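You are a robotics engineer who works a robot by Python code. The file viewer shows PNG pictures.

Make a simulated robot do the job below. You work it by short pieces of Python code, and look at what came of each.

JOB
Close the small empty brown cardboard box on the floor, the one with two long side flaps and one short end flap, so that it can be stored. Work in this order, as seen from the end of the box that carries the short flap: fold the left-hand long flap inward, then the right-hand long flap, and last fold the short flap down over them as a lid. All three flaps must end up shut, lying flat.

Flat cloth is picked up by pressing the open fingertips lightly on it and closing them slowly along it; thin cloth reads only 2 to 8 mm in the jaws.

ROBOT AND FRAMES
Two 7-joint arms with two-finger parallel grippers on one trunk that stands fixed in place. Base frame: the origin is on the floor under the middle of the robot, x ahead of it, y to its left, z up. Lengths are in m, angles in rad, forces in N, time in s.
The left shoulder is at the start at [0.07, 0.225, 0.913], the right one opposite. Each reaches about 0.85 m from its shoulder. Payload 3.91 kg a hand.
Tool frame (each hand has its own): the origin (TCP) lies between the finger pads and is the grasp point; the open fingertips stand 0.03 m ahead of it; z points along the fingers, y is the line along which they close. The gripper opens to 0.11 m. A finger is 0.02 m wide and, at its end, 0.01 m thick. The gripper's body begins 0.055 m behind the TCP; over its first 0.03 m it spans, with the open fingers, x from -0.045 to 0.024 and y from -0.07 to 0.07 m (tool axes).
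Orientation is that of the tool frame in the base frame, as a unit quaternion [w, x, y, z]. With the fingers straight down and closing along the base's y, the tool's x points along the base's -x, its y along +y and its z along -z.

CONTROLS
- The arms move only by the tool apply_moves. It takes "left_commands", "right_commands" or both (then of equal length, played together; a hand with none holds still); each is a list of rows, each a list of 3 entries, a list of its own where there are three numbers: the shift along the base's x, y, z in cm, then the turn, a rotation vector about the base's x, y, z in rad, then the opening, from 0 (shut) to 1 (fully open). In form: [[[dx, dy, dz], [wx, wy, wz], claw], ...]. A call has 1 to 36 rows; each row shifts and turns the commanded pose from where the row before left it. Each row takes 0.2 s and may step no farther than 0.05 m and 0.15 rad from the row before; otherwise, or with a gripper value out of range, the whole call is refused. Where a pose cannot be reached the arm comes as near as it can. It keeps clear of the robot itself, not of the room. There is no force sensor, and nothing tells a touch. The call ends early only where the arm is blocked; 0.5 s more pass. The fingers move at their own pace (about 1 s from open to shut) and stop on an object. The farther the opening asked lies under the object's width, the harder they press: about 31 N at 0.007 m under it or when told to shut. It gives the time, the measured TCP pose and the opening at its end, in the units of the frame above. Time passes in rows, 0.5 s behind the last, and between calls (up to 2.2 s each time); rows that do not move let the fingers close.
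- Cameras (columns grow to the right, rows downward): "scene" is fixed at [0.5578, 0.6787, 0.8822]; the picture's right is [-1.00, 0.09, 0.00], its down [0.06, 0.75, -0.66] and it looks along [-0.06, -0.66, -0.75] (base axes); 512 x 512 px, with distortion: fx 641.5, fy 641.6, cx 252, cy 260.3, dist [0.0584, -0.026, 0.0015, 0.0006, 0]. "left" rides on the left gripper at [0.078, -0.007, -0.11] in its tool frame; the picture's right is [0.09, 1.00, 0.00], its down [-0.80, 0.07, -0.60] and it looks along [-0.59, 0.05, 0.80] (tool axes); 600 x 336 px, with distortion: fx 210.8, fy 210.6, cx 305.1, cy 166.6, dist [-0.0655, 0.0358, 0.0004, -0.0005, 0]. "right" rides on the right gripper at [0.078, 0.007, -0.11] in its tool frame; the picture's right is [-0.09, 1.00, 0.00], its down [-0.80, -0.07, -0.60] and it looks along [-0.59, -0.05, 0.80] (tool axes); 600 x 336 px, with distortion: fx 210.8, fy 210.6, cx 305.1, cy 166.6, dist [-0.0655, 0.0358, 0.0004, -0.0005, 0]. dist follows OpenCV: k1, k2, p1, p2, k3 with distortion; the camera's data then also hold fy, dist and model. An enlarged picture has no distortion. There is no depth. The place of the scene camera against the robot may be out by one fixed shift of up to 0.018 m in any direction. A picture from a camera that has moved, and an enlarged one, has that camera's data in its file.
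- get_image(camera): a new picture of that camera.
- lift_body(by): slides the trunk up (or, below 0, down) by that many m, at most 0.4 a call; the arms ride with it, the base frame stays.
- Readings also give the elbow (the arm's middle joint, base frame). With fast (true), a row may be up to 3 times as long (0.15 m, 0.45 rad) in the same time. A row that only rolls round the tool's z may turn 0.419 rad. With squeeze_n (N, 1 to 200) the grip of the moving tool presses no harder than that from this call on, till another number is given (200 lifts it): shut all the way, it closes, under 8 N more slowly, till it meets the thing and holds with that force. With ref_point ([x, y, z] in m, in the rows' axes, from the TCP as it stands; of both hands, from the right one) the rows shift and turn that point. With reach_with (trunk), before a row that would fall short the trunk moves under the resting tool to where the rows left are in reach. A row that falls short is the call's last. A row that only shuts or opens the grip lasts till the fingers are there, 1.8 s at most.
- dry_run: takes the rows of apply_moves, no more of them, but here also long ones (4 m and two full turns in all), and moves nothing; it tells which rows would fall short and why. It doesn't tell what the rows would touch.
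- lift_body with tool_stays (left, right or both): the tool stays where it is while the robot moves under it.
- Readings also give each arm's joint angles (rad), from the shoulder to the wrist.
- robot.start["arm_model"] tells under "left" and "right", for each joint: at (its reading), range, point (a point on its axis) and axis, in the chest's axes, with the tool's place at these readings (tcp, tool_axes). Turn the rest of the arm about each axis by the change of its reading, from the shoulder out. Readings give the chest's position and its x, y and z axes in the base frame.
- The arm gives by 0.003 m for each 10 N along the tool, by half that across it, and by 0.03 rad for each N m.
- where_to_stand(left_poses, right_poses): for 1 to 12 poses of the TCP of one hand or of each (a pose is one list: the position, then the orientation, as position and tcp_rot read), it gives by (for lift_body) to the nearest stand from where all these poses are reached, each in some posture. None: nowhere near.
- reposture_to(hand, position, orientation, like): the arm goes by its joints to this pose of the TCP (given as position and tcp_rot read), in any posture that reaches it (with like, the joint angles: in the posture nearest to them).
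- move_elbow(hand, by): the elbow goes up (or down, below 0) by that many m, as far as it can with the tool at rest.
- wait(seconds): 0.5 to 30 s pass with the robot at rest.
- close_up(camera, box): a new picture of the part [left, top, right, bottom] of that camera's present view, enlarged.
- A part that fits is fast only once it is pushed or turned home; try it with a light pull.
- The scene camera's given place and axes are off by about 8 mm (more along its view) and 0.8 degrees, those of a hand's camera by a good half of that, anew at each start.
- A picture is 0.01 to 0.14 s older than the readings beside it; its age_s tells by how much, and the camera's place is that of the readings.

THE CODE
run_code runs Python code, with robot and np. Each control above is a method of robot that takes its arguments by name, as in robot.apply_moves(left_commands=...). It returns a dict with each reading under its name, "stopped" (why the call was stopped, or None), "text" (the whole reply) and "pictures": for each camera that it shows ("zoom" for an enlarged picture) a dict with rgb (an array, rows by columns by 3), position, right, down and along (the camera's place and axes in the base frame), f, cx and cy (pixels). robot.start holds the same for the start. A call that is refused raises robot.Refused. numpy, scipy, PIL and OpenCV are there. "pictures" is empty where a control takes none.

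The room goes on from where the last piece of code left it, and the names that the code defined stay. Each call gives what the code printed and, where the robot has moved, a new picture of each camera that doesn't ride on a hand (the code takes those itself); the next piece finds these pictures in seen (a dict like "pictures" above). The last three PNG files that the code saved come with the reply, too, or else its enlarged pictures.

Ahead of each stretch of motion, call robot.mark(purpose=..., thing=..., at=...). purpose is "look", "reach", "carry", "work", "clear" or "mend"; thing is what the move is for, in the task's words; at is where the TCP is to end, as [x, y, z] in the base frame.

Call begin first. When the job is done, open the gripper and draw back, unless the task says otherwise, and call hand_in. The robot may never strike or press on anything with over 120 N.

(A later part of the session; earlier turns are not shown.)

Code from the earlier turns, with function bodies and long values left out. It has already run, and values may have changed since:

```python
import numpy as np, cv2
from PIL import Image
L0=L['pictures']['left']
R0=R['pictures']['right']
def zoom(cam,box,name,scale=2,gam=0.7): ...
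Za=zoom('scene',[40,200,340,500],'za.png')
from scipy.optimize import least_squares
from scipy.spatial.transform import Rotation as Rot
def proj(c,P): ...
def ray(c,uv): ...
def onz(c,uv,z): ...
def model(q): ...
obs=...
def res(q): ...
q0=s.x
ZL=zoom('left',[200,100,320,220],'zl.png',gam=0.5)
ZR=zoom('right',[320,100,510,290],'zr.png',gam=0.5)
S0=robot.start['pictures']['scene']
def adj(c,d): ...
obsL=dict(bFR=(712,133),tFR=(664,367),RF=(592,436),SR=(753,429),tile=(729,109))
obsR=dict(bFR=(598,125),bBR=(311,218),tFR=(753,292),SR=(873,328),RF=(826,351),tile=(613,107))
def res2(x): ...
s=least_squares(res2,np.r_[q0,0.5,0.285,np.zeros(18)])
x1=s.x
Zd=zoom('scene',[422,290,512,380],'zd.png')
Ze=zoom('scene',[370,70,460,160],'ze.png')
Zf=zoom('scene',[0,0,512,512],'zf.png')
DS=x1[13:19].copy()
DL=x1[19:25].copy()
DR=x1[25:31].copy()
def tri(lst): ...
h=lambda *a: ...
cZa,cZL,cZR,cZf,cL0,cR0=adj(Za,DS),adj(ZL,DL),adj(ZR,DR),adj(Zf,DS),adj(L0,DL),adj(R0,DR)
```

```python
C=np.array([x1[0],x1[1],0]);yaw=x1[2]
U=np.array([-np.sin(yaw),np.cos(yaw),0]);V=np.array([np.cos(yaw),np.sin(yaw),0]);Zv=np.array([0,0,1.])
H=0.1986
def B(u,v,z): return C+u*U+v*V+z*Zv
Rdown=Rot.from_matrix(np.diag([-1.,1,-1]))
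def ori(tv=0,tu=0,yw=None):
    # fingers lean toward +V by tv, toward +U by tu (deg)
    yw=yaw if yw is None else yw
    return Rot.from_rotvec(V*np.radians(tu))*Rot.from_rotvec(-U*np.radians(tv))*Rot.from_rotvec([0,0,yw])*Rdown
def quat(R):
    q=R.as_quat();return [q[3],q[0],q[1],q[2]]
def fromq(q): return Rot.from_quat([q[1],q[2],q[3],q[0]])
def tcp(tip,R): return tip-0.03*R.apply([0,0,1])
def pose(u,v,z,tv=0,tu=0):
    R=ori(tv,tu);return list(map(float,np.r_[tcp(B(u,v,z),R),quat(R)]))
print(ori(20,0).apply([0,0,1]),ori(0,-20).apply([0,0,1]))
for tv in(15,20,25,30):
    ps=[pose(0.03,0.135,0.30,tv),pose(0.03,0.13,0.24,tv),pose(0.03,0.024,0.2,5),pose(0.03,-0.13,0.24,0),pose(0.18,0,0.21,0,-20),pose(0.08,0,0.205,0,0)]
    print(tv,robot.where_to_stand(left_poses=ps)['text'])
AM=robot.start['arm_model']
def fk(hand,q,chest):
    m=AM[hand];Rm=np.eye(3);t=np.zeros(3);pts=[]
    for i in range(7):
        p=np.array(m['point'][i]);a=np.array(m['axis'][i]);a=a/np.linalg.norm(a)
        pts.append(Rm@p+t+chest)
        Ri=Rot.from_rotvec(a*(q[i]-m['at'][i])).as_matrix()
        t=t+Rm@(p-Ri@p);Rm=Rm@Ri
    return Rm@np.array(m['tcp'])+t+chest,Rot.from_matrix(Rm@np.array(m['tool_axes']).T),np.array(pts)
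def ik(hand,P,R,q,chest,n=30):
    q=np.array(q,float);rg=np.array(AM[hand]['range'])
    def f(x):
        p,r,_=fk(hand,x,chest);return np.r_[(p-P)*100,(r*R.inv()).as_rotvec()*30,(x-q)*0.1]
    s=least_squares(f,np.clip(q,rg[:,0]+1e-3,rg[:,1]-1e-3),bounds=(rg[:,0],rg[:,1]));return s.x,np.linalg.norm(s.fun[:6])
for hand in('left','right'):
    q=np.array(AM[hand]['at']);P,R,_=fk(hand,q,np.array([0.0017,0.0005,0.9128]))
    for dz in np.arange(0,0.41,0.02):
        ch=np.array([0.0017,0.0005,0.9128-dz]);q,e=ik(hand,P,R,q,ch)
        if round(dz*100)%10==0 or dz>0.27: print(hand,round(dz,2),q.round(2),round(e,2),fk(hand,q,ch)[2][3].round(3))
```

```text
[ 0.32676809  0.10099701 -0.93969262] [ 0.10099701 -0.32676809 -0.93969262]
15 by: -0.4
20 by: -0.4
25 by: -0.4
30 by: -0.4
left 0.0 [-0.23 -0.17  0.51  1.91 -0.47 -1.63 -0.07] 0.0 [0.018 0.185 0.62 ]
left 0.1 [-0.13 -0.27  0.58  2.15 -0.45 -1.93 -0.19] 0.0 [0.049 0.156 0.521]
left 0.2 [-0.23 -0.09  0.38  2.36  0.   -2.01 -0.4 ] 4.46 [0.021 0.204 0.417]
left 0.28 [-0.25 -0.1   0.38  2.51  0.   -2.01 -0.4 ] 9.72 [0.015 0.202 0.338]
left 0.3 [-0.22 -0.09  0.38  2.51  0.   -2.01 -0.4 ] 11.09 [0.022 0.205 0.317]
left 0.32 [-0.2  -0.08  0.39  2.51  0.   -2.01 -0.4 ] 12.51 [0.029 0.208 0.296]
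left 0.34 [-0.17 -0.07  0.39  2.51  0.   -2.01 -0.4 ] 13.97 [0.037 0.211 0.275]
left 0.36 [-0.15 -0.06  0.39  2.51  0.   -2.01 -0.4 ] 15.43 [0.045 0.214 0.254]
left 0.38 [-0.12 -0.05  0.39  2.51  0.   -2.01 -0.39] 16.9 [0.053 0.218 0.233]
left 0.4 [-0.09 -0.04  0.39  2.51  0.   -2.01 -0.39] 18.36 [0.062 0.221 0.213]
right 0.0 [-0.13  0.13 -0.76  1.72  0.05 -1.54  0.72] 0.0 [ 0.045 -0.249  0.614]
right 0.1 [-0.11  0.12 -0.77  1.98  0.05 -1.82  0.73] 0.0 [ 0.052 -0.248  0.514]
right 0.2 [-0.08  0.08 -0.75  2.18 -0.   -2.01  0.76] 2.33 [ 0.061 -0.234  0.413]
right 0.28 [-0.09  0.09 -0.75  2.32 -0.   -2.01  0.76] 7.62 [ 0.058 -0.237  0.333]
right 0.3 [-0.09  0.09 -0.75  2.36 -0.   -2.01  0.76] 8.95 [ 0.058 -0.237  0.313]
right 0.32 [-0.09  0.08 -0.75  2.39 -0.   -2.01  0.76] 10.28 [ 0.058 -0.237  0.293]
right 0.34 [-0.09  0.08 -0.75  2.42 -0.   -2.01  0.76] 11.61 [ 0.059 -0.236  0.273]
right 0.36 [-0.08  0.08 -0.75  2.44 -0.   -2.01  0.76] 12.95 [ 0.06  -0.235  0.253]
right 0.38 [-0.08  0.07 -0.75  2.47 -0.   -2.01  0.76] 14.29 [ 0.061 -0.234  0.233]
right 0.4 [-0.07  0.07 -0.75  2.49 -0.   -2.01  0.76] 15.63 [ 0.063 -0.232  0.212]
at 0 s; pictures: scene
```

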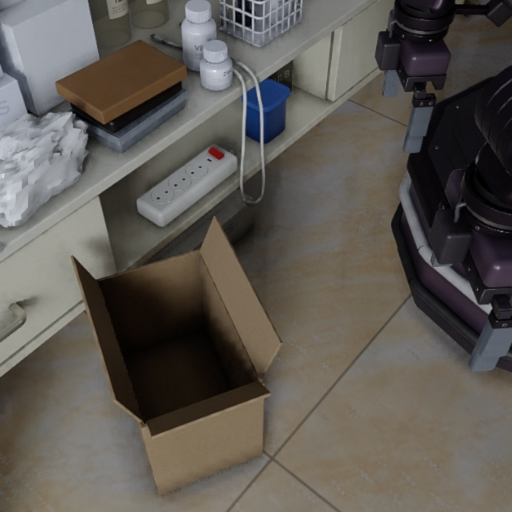

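```python
ST=dict(robot.start)
def upd(r):
    global ST
    for k,v in r.items():
        if k not in('pictures',): ST[k]=v
    print('stopped:',r['stopped'],'| t',r.get('clock'))
    for hnd in('left','right'):
        t,R=cur(hnd);print(hnd,'tip uvz',tob(t).round(4),'q',np.round(ST[hnd+'_joint angles'],2),'elbow',ST[hnd+'_elbow'],'w',ST[hnd+'_gripper_width'])
    print('chest',ST['chest position'])
def tob(P): d=np.array(P)-C;return np.array([d@U,d@V,d[2]])
def cur(hand):
    R=fromq(ST[hand+'_tcp_rot']);return np.array(ST[hand+'_position'])+0.03*R.apply([0,0,1]),R
def O(yw,tilt,side=0):
    # hand yawed by yw (rad), fingers leaning forward by tilt and to its left by side (deg)
    return Rot.from_rotvec([0,0,yw])*Rot.from_rotvec([np.radians(side),0,0])*Rot.from_rotvec([0,-np.radians(tilt),0])*Rdown
from scipy.interpolate import PchipInterpolator, CubicSpline
def path(keys,n,ease=True):
    # keys: list of (tip,R); smooth curve through them, n steps
    P=np.array([k[0] for k in keys]);R0_=keys[0][1]
    W=np.array([(k[1]*R0_.inv()).as_rotvec() for k in keys])
    d=np.r_[0,np.cumsum(np.linalg.norm(np.diff(P,axis=0),axis=1)+0.05*np.linalg.norm(np.diff(W,axis=0),axis=1)+1e-6)];d/=d[-1]
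    f=PchipInterpolator(d,np.c_[P,W]);t=np.arange(1,n+1)/n
    if ease: t=0.45*t+0.55*(1-np.cos(np.pi*t))/2
    return [(x[:3],Rot.from_rotvec(x[3:])*R0_) for x in f(t)]
def rows(hand,ps,claw=0):
    t,R=cur(hand);p=tcp(t,R);out=[]
    for i,(t2,R2) in enumerate(ps):
        p2=tcp(t2,R2);c=claw[i] if hasattr(claw,'__len__') else claw
        out.append([[float(x) for x in (p2-p)*100],[float(x) for x in (R2*R.inv()).as_rotvec()],float(c)]);p,R=p2,R2
    assert max(np.linalg.norm(o[0]) for o in out)<=5 and max(np.linalg.norm(o[1]) for o in out)<=0.15,(max(np.linalg.norm(o[0]) for o in out),max(np.linalg.norm(o[1]) for o in out))
    return out
YL,YR=0.12,0.5
preL=(B(0.035,0.02,0.39),O(YL,22)); preR=(B(-0.055,-0.19,0.345),O(YR,28))
pl=path([cur('left'),preL],10);pr=path([cur('right'),preR],10)
rl,rr=rows('left',pl),rows('right',pr)
print(robot.dry_run(left_commands=rl,right_commands=rr)['text'])
ch0=np.array([0.0017,0.0005,0.9128]);Q={}
for hand,ps,later in(('left',pl,[(B(0.035,0.135,0.29),O(YL,25)),(B(0.035,0.13,0.243),O(YL,25)),(B(0.035,0.024,0.203),O(YL,10)),(B(0.1,0.01,0.27),O(YL,10,-10)),(B(0.175,0,0.22),O(YL,10,-20)),(B(0.08,0,0.207),O(YL,8,-8))]),('right',pr,[(B(-0.045,-0.125,0.245),O(YR,30)),(B(-0.045,-0.024,0.203),O(YR,20))])):
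    q=np.array(AM[hand]['at'])
    for t,R in ps: q,e=ik(hand,tcp(t,R),R,q,ch0)
    print(hand,'pre',q.round(2),round(e,2))
    for dz in np.arange(0.03,0.301,0.03): 
        ch=ch0-[0,0,dz];q,e=ik(hand,tcp(t,R),R,q,ch)
    print(hand,'low',q.round(2),round(e,2),fk(hand,q,ch)[2][[3,4,5]].round(3).tolist())
    for t,R in later:
        q,e=ik(hand,tcp(t,R),R,q,ch);print('  ',tob(t).round(3),q.round(2),round(e,2),fk(hand,q,ch)[2][[3,4,5]].round(3).tolist())
```

```text
every row is in reach
left pre [ 0.35  0.07 -0.1   1.16 -0.06 -1.12  0.27] 0.0
left low [ 0.61  0.01  0.    1.65 -0.11 -1.88  0.21] 0.0 [[0.259, 0.228, 0.38], [0.491, 0.228, 0.546], [0.549, 0.22, 0.594]]
   [0.035 0.135 0.29 ] [ 0.78  0.07 -0.    1.05 -0.1  -1.4   0.18] 0.0 [[0.295, 0.246, 0.415], [0.576, 0.257, 0.47], [0.648, 0.253, 0.489]]
   [0.035 0.13  0.243] [ 0.73  0.07 -0.01  1.   -0.09 -1.3   0.18] 0.0 [[0.285, 0.246, 0.404], [0.569, 0.255, 0.431], [0.643, 0.251, 0.442]]
   [0.035 0.024 0.203] [ 0.53  0.02 -0.    1.24 -0.08 -1.6   0.2 ] 0.0 [[0.24, 0.23, 0.365], [0.523, 0.232, 0.404], [0.596, 0.226, 0.42]]
   [0.1  0.01 0.27] [ 0.53 -0.07  0.35  1.48 -0.12 -1.82 -0.04] 0.0 [[0.238, 0.212, 0.364], [0.492, 0.305, 0.453], [0.559, 0.322, 0.483]]
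   [ 0.175 -0.     0.22 ] [ 0.56 -0.1   0.74  1.4  -0.18 -1.8  -0.3 ] 0.0 [[0.242, 0.21, 0.367], [0.461, 0.389, 0.404], [0.523, 0.427, 0.424]]
   [ 0.08  -0.     0.207] [ 0.46 -0.06  0.26  1.39 -0.09 -1.7  -0.01] 0.0 [[0.22, 0.213, 0.353], [0.492, 0.281, 0.403], [0.564, 0.293, 0.423]]
right pre [ 0.22  0.11 -0.97  1.35 -0.03 -0.95  0.53] 0.0
right low [ 0.25 -0.13 -0.68  1.98 -0.19 -1.78  0.38] 0.0 [[0.158, -0.174, 0.33], [0.332, -0.017, 0.494], [0.366, 0.032, 0.539]]
   [-0.045 -0.125  0.245] [ 0.31 -0.08 -0.73  1.63 -0.14 -1.41  0.4 ] 0.0 [[0.176, -0.188, 0.334], [0.376, 0.001, 0.412], [0.419, 0.058, 0.436]]
   [-0.045 -0.024  0.203] [ 0.69 -0.34 -0.53  0.88 -0.17 -1.28  0.31] 0.0 [[0.26, -0.114, 0.408], [0.493, 0.051, 0.406], [0.546, 0.104, 0.41]]
at 0 s; pictures: scene
```

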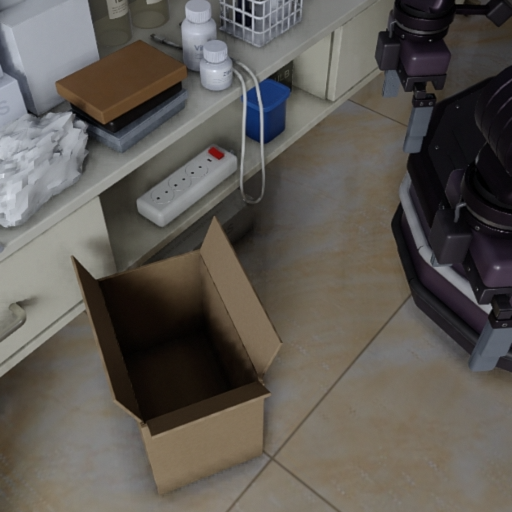

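```python
robot.mark(purpose='reach',thing='left-hand long flap of the box',at=[float(x) for x in tcp(B(0.035,0.13,0.243),O(YL,25))])
r=robot.apply_moves(left_commands=rl,right_commands=rr);upd(r)
if not r['stopped']:
    r=robot.lift_body(by=-0.29,tool_stays='both');upd(r)
def hands(tag=''):
    out={}
    for hnd in('left','right'):
        c=robot.get_image(camera=hnd)['pictures'][hnd];out[hnd]=c
        im=(255*(c['rgb']/255.)**0.65).astype(np.uint8)
        Image.fromarray(im).resize((1200,672),Image.LANCZOS).save(hnd+tag+'.png')
    return out
H1=hands()
```

```text
stopped: None | t 3.0
left tip uvz [0.0363 0.0203 0.3896] q [ 0.34  0.08 -0.1   1.18 -0.08 -1.13  0.28] elbow [0.1898, 0.2486, 0.6392] w 0.0
right tip uvz [-0.0553 -0.1896  0.345 ] q [ 0.22  0.12 -0.97  1.36 -0.03 -0.96  0.53] elbow [0.1466, -0.2439, 0.6228] w 0.0002
chest [0.0023, 0.0005, 0.9125]
stopped: None | t 6.3
left tip uvz [0.0363 0.0198 0.3917] q [ 0.42  0.03 -0.01  1.58 -0.15 -1.62  0.27] elbow [0.2097, 0.2352, 0.4661] w 0.0
right tip uvz [-0.0559 -0.1903  0.3456] q [ 0.18  0.05 -0.75  1.84 -0.28 -1.46  0.56] elbow [0.1373, -0.2252, 0.4363] w 0.0002
chest [0.0025, 0.0014, 0.7293]
at 6 s; pictures: scene, left.png, right.png
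```

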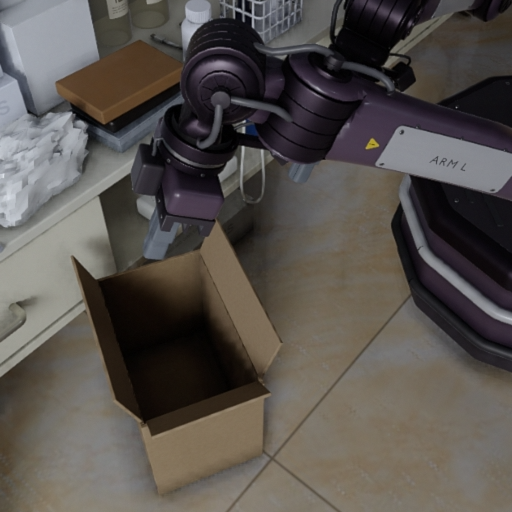

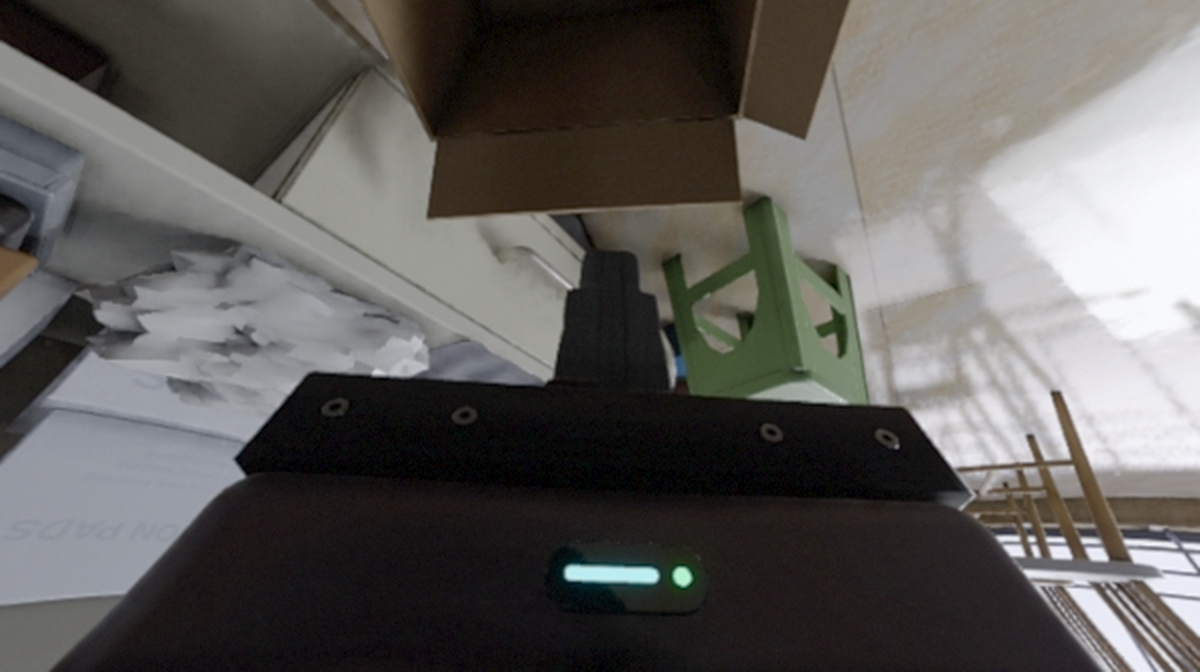

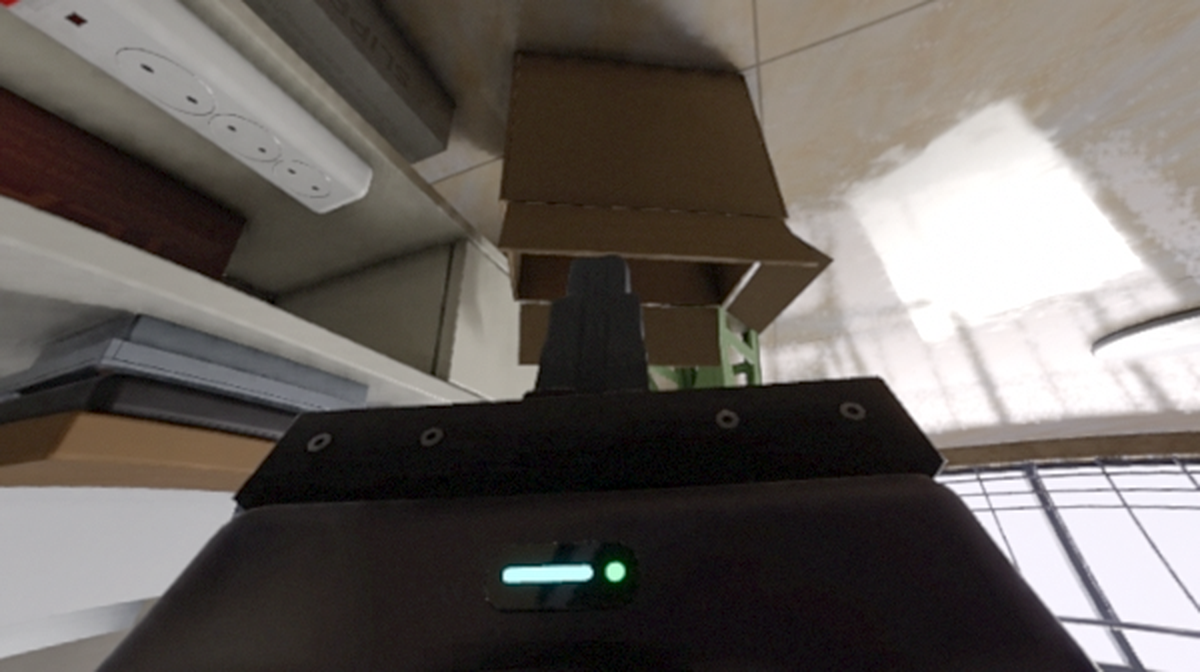

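```python
print(r['text'])
cl,cr=adj(H1['left'],DL),adj(H1['right'],DR)
m=model(x1[:11])
for c,o in((cl,dict(LB=(428,219),LF=(741,201),tBL=(434,140),SL=(805,139))),(cr,dict(bBR=(516,52),bFR=(742,73),tBR=(501,199),tFR=(787,217),RB=(499,248),RF=(817,264),SR=(832,260),SL=(759,333),LB=(519,364),LF=(720,366)))):
    for k,v in o.items(): print(k,(proj(c,m[k])[0]*2+0.5).round(0),v)
```

```text
clock: 6.3
left_position: [0.6187, 0.2297, 0.4195]
left_tcp_rot: [0.191, -0.059, 0.98, 0.009]
left_gripper_width: 0.0
left_joint angles: [0.424, 0.033, -0.007, 1.581, -0.148, -1.618, 0.267]
left_elbow: [0.2097, 0.2352, 0.4661]
left hand out of reach, approached as far as the arm can: row 1
right_position: [0.4441, 0.0739, 0.3721]
right_tcp_rot: [0.233, -0.241, 0.94, 0.061]
right_gripper_width: 0.0002
right_joint angles: [0.182, 0.049, -0.752, 1.84, -0.278, -1.459, 0.56]
right_elbow: [0.1373, -0.2252, 0.4363]
trunk travel left (down, up): [-0.224, 0.716]
chest position: [0.0025, 0.0014, 0.7293]
chest axes: [[1.0, 0.0, -0.0035], [0.0, 1.0, -0.0007], [0.0035, 0.0007, 1.0]]
LB [427. 221.] (428, 219)
LF [743. 204.] (741, 201)
tBL [432. 142.] (434, 140)
SL [807. 141.] (805, 139)
bBR [517.  45.] (516, 52)
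bFR [746.  68.] (742, 73)
tBR [501. 196.] (501, 199)
tFR [791. 213.] (787, 217)
RB [498. 246.] (499, 248)
RF [823. 260.] (817, 264)
SR [839. 255.] (832, 260)
SL [763. 331.] (759, 333)
LB [519. 362.] (519, 364)
LF [725. 363.] (720, 366)
at 6 s; pictures: none, as the robot has not moved
```

```python
r=robot.lift_body(by=-0.09);upd(r)
H2=hands()
```

```text
stopped: None | t 8.0
left tip uvz [0.036  0.0203 0.3005] q [ 0.42  0.04 -0.01  1.58 -0.12 -1.62  0.25] elbow [0.2126, 0.2331, 0.3748] w 0.0
right tip uvz [-0.0557 -0.1899  0.2565] q [ 0.18  0.05 -0.76  1.84 -0.22 -1.46  0.52] elbow [0.1355, -0.227, 0.3468] w 0.0002
chest [0.0016, 0.0003, 0.6395]
at 8 s; pictures: scene, left.png, right.png
```

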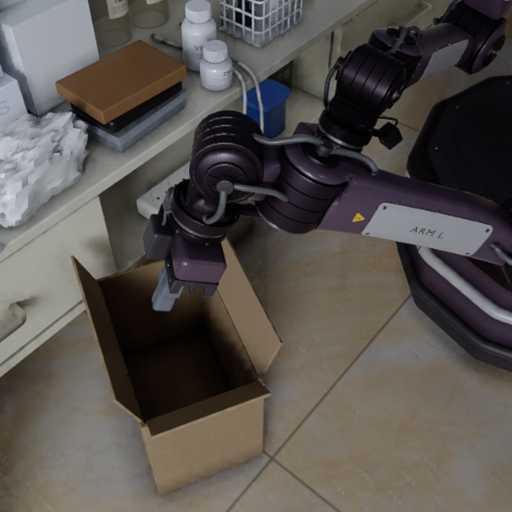

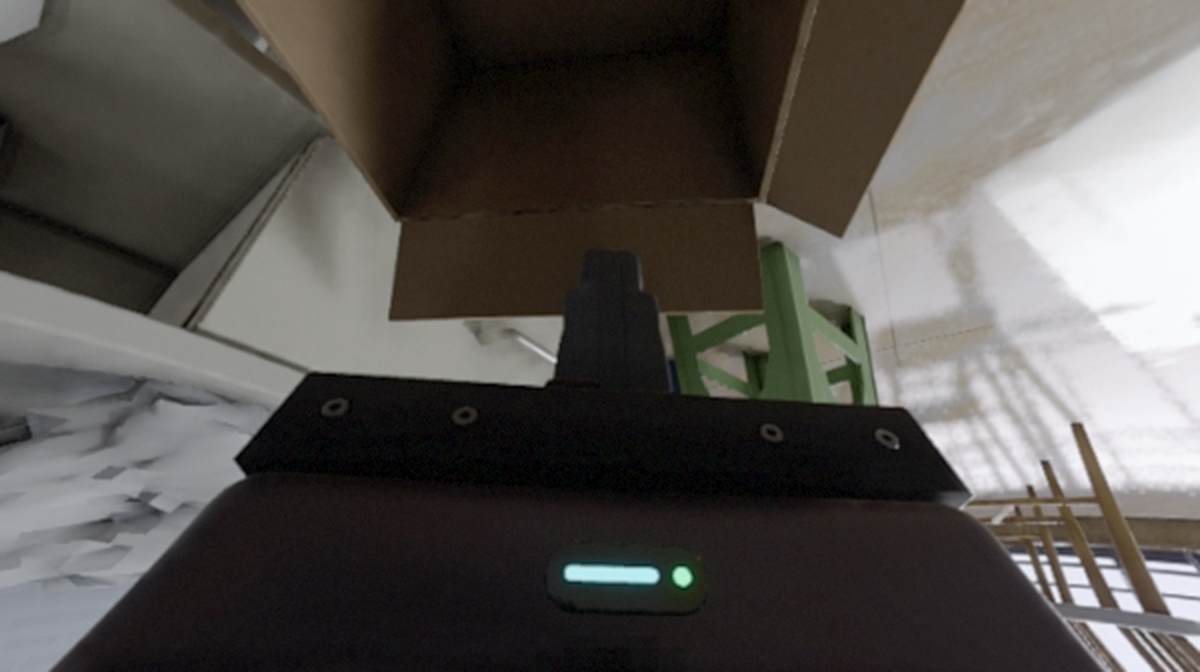

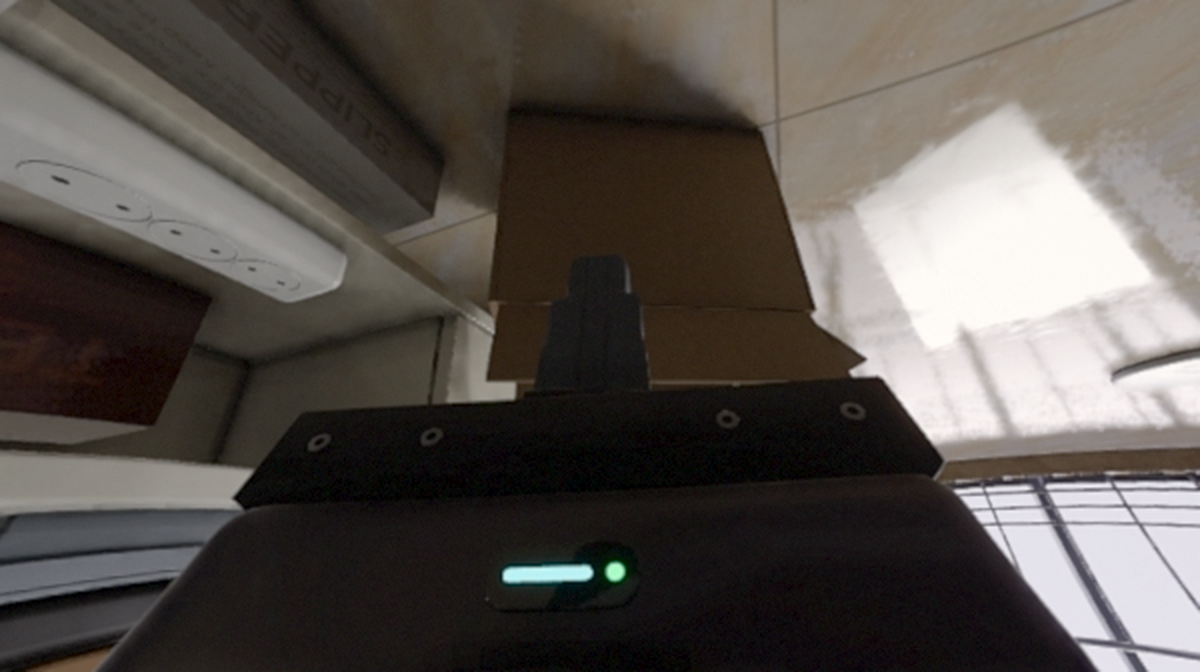

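```python
def adjc(c,d):
    A=np.c_[c['right'],c['down'],c['along']];return adj(c,np.r_[A@d[:3],A@d[3:]])
def model2(q,ws):
    d=model(q);cx,cy,yw,Lh,Wh,H_,fl,aL,aR,fs,aS=q
    v=np.array([np.cos(yw),np.sin(yw),0]);d['SL']=d['SL']-ws*v;d['SR']=d['SR']+ws*v;return d
views=[('s',Za,obs),('l',ZL,obsL),('r',ZR,obsR),
('l',H1['left'],dict(LB=(428,219),LF=(741,201),tBL=(434,140),SL=(805,139))),
('r',H1['right'],dict(bBR=(516,52),bFR=(742,73),tBR=(501,199),tFR=(787,217),RB=(499,248),RF=(817,264),SR=(832,260),SL=(759,333),LB=(519,364),LF=(720,366),tile=(757,66))),
('l',H2['left'],dict(LB=(389,320),LF=(763,309),SL=(841,238))),
('r',H2['right'],dict(bBR=(509,111),bFR=(760,128),tBR=(490,300),tFR=(815,310),RB=(487,380),SR=(866,359),tile=(777,121)))]
def res3(x):
    m=model2(x[:11],x[31]);m['tile']=np.array([x[11],x[12],0]);r=[]
    D=dict(s=x[13:19],l=x[19:25],r=x[25:31])
    for k,c,o in views:
        cc=adjc(c,D[k]);r+=[(proj(cc,m[kk])[0]-h(*oo))*(1 if k=='s' else 1.5) for kk,oo in o.items()]
    for k,sp,sr in(('s',0.007,0.008),('l',0.003,0.005),('r',0.003,0.005)): r+=[D[k][:3]/sp,D[k][3:]/sr]
    # fingertips seen by the scene camera at the start
    cc=adjc(Ze,D['s']);r+=[(proj(cc,np.array(robot.start['right_position'])+[0,-0.055,-0.03])[0]-h(232,307))/3]
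    return np.concatenate(r)
s=least_squares(res3,np.r_[x1[:13],np.zeros(19)]);x2=s.x
print(x2[:13].round(4),x2[31],x2[13:31].reshape(3,6).round(4),res3(x2).round(1))
DC=dict(scene=x2[13:19],left=x2[19:25],right=x2[25:31])
for k,v in model2(x2[:11],x2[31]).items(): print(k,tob(v).round(4))
```

```text
[0.6241 0.1952 0.2963 0.1176 0.0764 0.1998 0.0694 0.3186 0.358  0.0493
 0.8559 0.5026 0.2933] 0.0016917960474379812 [[-0.0091  0.0009 -0.0099 -0.0083  0.0028  0.0013]
 [ 0.0021  0.0045  0.0024  0.0035  0.0036  0.0009]
 [ 0.0061  0.0036 -0.0011  0.0094 -0.0014  0.0021]] [-0.  -1.  -0.6  0.1  0.2 -0.7 -0.6 -1.5 -0.4  1.9 -0.1  1.2 -0.3  0.3
 -0.2 -0.3 -0.4  1.4  0.2 -0.3  0.2  0.6  0.2 -1.8  0.4  1.2  0.5  0.1
 -2.3 -0.4  2.6 -0.5  0.5  0.3  0.2 -0.5 -0.5  0.4 -0.1  0.6 -0.8 -0.5
 -0.3  0.1  0.  -0.5 -0.8  1.  -0.7 -0.1  0.3  1.3 -1.2  0.9 -0.4  0.1
  1.3 -2.   0.5 -0.7  0.7 -0.3  0.7 -1.5 -0.4  0.2  0.7 -1.7  1.5 -1.8
  1.8 -0.6  0.3 -0.1  1.9 -0.9  0.3 -2.3 -1.1 -0.5 -0.1  1.2 -0.1 -0.5
  1.4 -0.4 -0.8  2.9  0.6  1.8 -1.1  0.7 -1.4  1.7 -0.9  1.  -1.2  1.5
 -1.3  0.1 -1.4 -1.   0.3  0.2  0.7  1.5  0.8  0.7  0.7  0.2  2.   1.2
 -0.4  1.9 -0.3  0.4  1.2 -0.6]
bFL [0.1213 0.0806 0.    ]
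bFR [ 0.1218 -0.0723  0.    ]
bBR [-0.1135 -0.0731  0.    ]
bBL [-0.114   0.0798  0.    ]
tFL [0.1213 0.0806 0.1998]
tFR [ 0.1218 -0.0723  0.1998]
tBL [-0.114   0.0798  0.1998]
tBR [-0.1135 -0.0731  0.1998]
LF [0.1162 0.1008 0.2657]
LB [-0.1091  0.1     0.2657]
RF [ 0.1169 -0.0951  0.2648]
RB [-0.1084 -0.0959  0.2648]
SL [0.157  0.074  0.2371]
SR [ 0.1575 -0.0654  0.2371]
at 8 s; pictures: none, as the robot has not moved
```

```python
def corners(t,R,hx=0.009,hy=0.01): return np.array([t+R.apply([a*hx,b*hy,0]) for a,b in((1,1),(1,-1),(-1,-1),(-1,1))])
Zg=zoom('scene',[125,245,215,335],'zg.png')
t,R=cur('left')
print((proj(adj(Zg,DS),corners(t,R))*2+.5).round(0));print((proj(adjc(Zg,DC['scene']),corners(t,R))*2+.5).round(0))
for nm,Z_,hn,ys in(('zd',Zd,'left',(0.055,0.065)),('ze',Ze,'right',(0.055,0.065)),('ze',Ze,'right',(-0.055,))):
    p=np.array(robot.start[hn+'_position'])
    pts=[p+[a*0.009,y,-0.03] for y in ys for a in(1,-1)]
    print(nm,(proj(adj(Z_,DS),pts)*2).round(0).tolist(),(proj(adjc(Z_,DC['scene']),pts)*2).round(0).tolist())
```

```text
{'position': array([0.5578, 0.6787, 0.8822]), 'right': array([-0.9963,  0.0863,  0.    ]), 'down': array([ 0.0646,  0.7458, -0.6631]), 'along': array([-0.0572, -0.6606, -0.7486]), 'f': 3653.3, 'cx': 722.1, 'cy': 87.0, 'age_s': 0.093} (512, 512, 3)
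[[484. 779.]
 [461. 623.]
 [289. 609.]
 [309. 766.]]
[[513. 749.]
 [489. 595.]
 [318. 581.]
 [340. 737.]]
zd [[521.0, 845.0], [748.0, 828.0], [561.0, 956.0], [790.0, 939.0]] [[530.0, 793.0], [754.0, 776.0], [570.0, 903.0], [796.0, 885.0]]
ze [[385.0, 899.0], [543.0, 890.0], [407.0, 956.0], [566.0, 947.0]] [[384.0, 877.0], [540.0, 869.0], [406.0, 934.0], [563.0, 925.0]]
ze [[170.0, 323.0], [315.0, 316.0]] [[166.0, 307.0], [310.0, 299.0]]
at 8 s; pictures: zg.png
```

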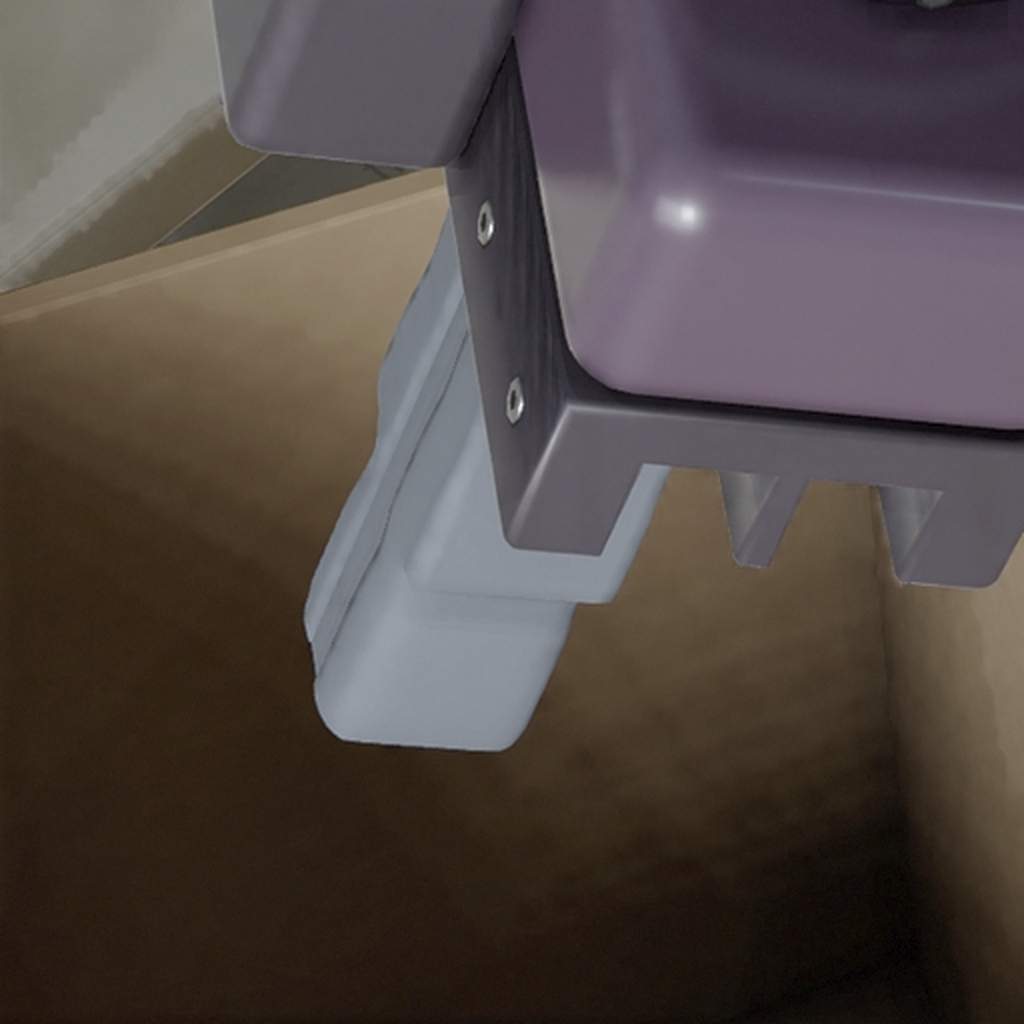

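```python
C=np.array([x2[0],x2[1],0]);yaw=x2[2];H=0.1998
U=np.array([-np.sin(yaw),np.cos(yaw),0]);V=np.array([np.cos(yaw),np.sin(yaw),0])
FL=dict(L=(B(0,0.075,H),V,U,0.0694),R=(B(0,-0.075,H),-V,U,0.0694),S=(B(0.1161,0,H+0.005),U,V,0.0493))
def fpts(R):
    out=[]
    for d in np.arange(0,0.06,0.001):
        hy=0.0095 if d<0.02 else 0.015; hx=0.009+0.004*d/0.06
        out+=[[a*hx,b*hy,-d] for a in(1,-1) for b in(1,-1)]
    return R.apply(out)
def touch(f,a,R,r,along,gap=0.0):
    hg,o,ax,fl=FL[f];a=np.radians(a)
    e=o*np.sin(a)+Zv*np.cos(a);n=o*np.cos(a)-Zv*np.sin(a)
    P=fpts(R);m=(r+P@e)<=fl
    k=0.0015-(P[m]@n).min()+gap
    return hg+ax*along+r*e+k*n,R
def tiltL(a): return np.interp(a,[-90,18],[10,25])
uL=0.03
arcL=lambda a,gap=0:touch('L',a,O(YL,tiltL(a)),0.051,uL,gap)
for a in(18,10,0,-10,-20,-40,-60,-80,-90): print(a,tob(arcL(a)[0]).round(4))
p1=path([cur('left'),(B(uL,0.075,0.297),O(YL,24)),(B(uL,0.118,0.283),O(YL,25)),(B(uL,0.13,0.258),O(YL,25)),arcL(18,0.007)],9)
p2=[arcL(a) for a in(17,10,2,-6,-14,-20)]
print([tob(p[0]).round(3).tolist() for p in p1])
print(robot.dry_run(left_commands=rows('left',p1+p2))['text'])
```

```text
18 [0.03   0.1255 0.237 ]
10 [0.03   0.113  0.2449]
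0 [0.03   0.0978 0.2508]
-10 [0.03   0.0837 0.2531]
-20 [0.03   0.0697 0.2521]
-40 [0.03   0.0506 0.2459]
-60 [0.03   0.0351 0.2327]
-80 [0.03   0.0257 0.2136]
-90 [0.03   0.024  0.2029]
[[0.032, 0.027, 0.3], [0.031, 0.042, 0.3], [0.03, 0.061, 0.298], [0.03, 0.082, 0.296], [0.03, 0.105, 0.29], [0.03, 0.121, 0.279], [0.03, 0.129, 0.261], [0.03, 0.132, 0.246], [0.03, 0.132, 0.235]]
every row is in reach
at 8 s; pictures: scene
```

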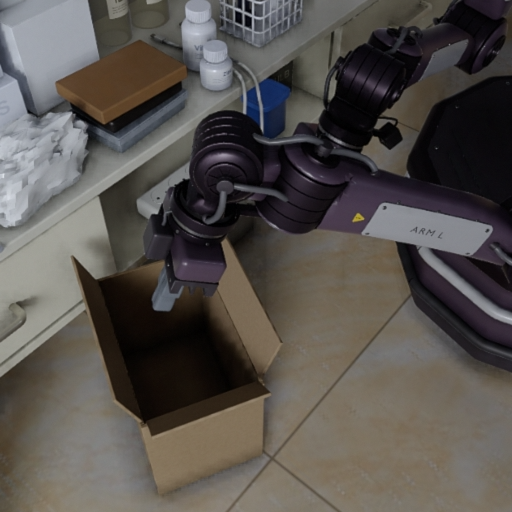

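```python
def mark(p,th,ps): robot.mark(purpose=p,thing=th,at=[float(x) for x in tcp(*ps)])
def draw(c,cam,name,angles,scale=2,gam=0.7):
    im=(255*(c['rgb']/255.)**gam).astype(np.uint8);im=cv2.resize(im,None,fx=scale,fy=scale,interpolation=cv2.INTER_CUBIC)
    cc=adjc(c,DC[cam]);q=x2[:11].copy();q[7],q[8],q[10]=np.radians(angles)
    for k,v in model2(q,x2[31]).items():
        if (v-cc['position'])@cc['along']<0.03: continue
        p=(proj(cc,v)[0]+0.5)*scale-0.5
        if np.abs(p).max()<3000: cv2.circle(im,(int(round(p[0])),int(round(p[1]))),3,(255,0,0) if k[0] in 'tb' else (0,255,0),-1)
    Image.fromarray(im).save(name)
def look(angles,box=[40,200,340,500]):
    o={}
    o['scene']=robot.close_up(camera='scene',box=box)['pictures']['zoom'];draw(o['scene'],'scene','s.png',angles)
    for hn in('left','right'):
        o[hn]=robot.get_image(camera=hn)['pictures'][hn];draw(o[hn],hn,hn+'.png',angles,gam=0.6)
    return o
mark('reach','left-hand long flap',p1[-1])
r=robot.apply_moves(left_commands=rows('left',p1));upd(r)
if not r['stopped']:
    mark('work','left-hand long flap',arcL(-90))
    r=robot.apply_moves(left_commands=rows('left',p2));upd(r)
K=look((-20,20.5,49))
```

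```text
stopped: None | t 10.2
left tip uvz [0.0293 0.1328 0.2341] q [ 0.75  0.08 -0.04  0.88 -0.1  -1.2   0.21] elbow [0.2898, 0.2488, 0.4314] w 0.0
right tip uvz [-0.0606 -0.1935  0.2537] q [ 0.18  0.05 -0.76  1.84 -0.22 -1.46  0.52] elbow [0.1355, -0.227, 0.3468] w 0.0002
chest [0.0019, 0.0003, 0.6395]
stopped: None | t 12.4
left tip uvz [0.031  0.0682 0.2538] q [ 0.57  0.05 -0.01  1.23 -0.12 -1.45  0.23] elbow [0.2498, 0.2418, 0.3977] w 0.0
right tip uvz [-0.0605 -0.1935  0.2536] q [ 0.18  0.05 -0.76  1.84 -0.22 -1.46  0.52] elbow [0.1355, -0.227, 0.3468] w 0.0002
chest [0.0017, 0.0003, 0.6395]
at 12 s; pictures: scene, s.png, left.png, right.png
```

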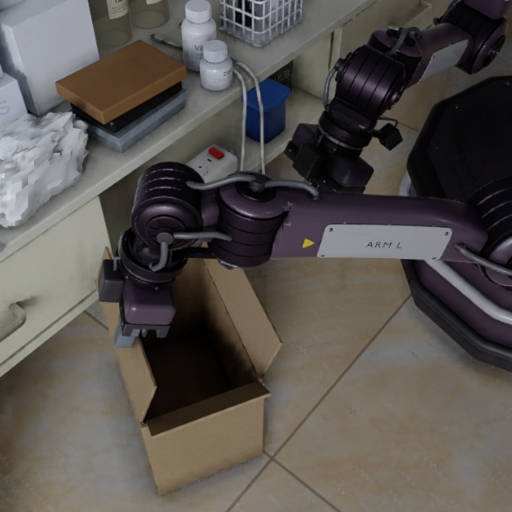

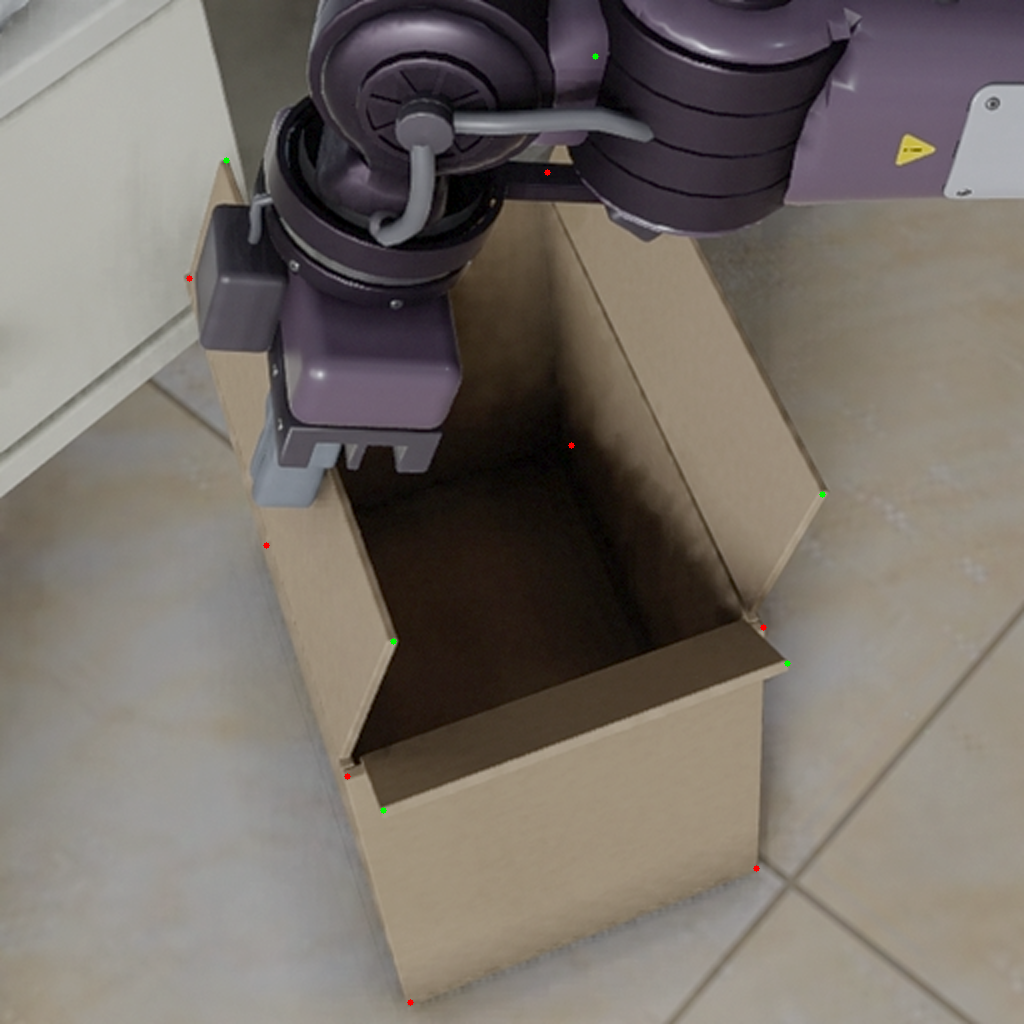

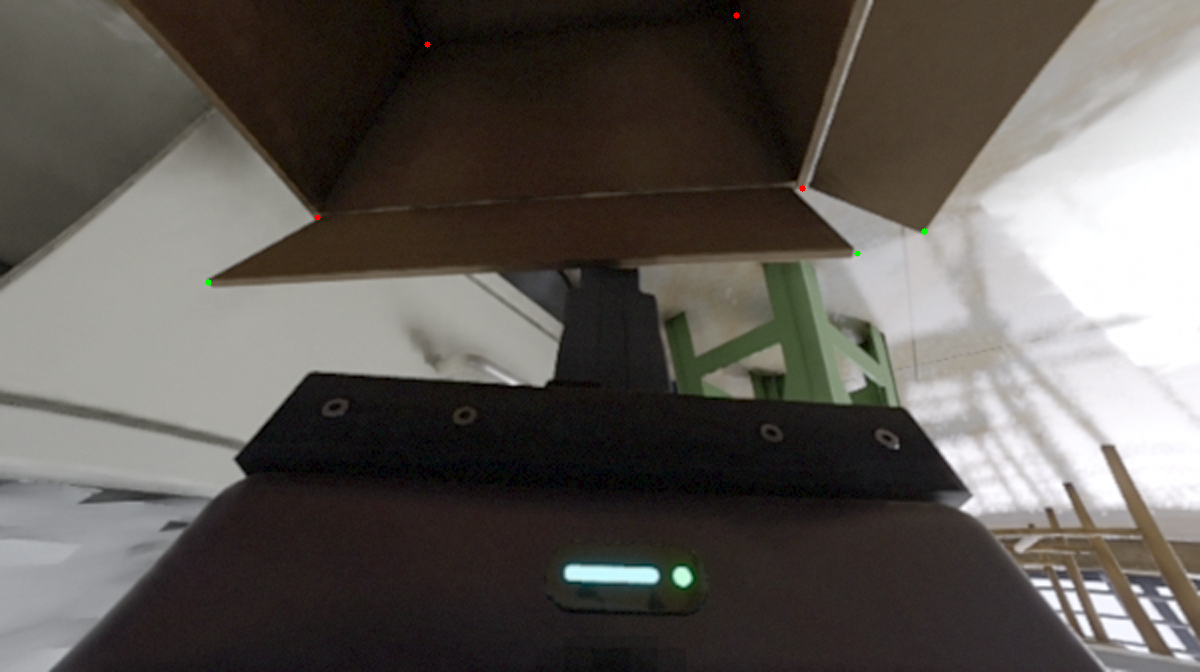

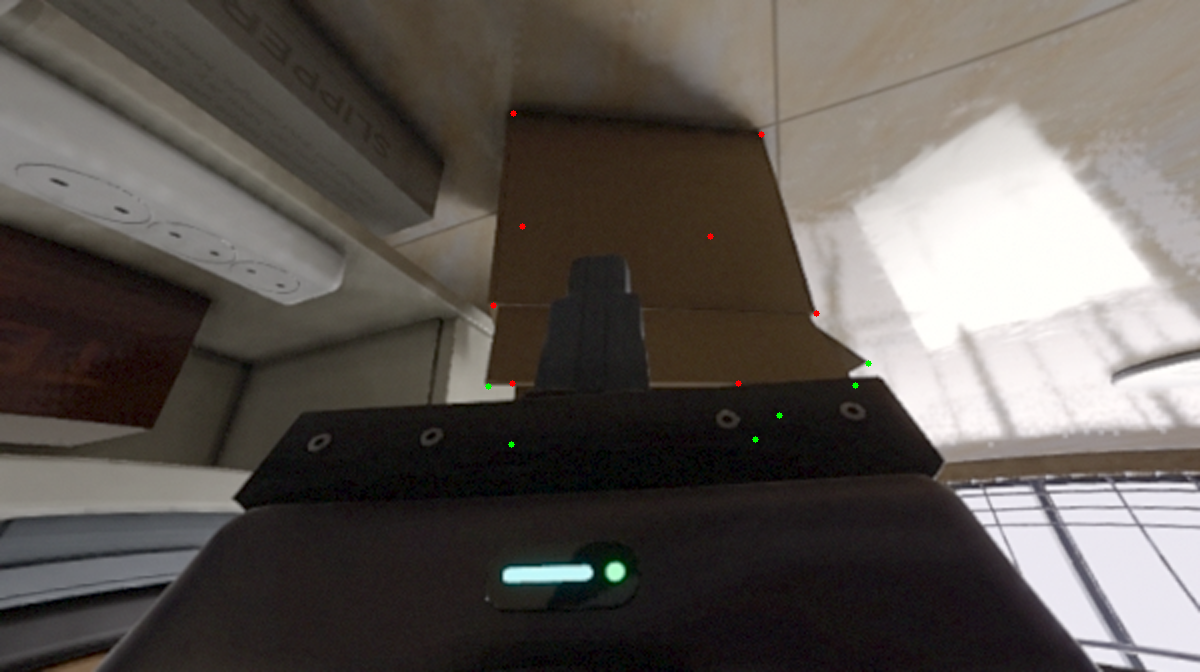

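```python
uR=-0.04
def tiltR(a): return np.interp(a,[-90,20],[24,30])
arcR=lambda a,gap=0:touch('R',a,O(YR,tiltR(a)),0.05,uR,gap)
for a in(20,0,-20,-40,-60,-80,-90): print(a,tob(arcR(a)[0]).round(4))
pL=[arcL(a) for a in(-26,-35,-45,-55,-65,-74,-82,-87,-90)]
pR=path([cur('right'),arcR(20.5,0.02)],len(pL))
r=robot.apply_moves(left_commands=rows('left',pL),right_commands=rows('right',pR));upd(r)
K=look((-90,20.5,49))
```

```text
20 [-0.04   -0.1034  0.2427]
0 [-0.04   -0.0861  0.2498]
-20 [-0.04   -0.0665  0.2499]
-40 [-0.04   -0.0478  0.2422]
-60 [-0.04   -0.0332  0.2275]
-80 [-0.04   -0.0265  0.2125]
-90 [-0.04  -0.025  0.205]
stopped: None | t 14.5
left tip uvz [0.0299 0.0246 0.2052] q [ 0.53  0.02 -0.    1.18 -0.12 -1.53  0.23] elbow [0.239, 0.2316, 0.3921] w 0.0
right tip uvz [-0.0393 -0.1223  0.2373] q [ 0.35 -0.05 -0.79  1.54 -0.19 -1.31  0.52] elbow [0.1868, -0.1962, 0.3626] w 0.0002
chest [0.0015, 0.0002, 0.6396]
at 15 s; pictures: scene, s.png, left.png, right.png
```

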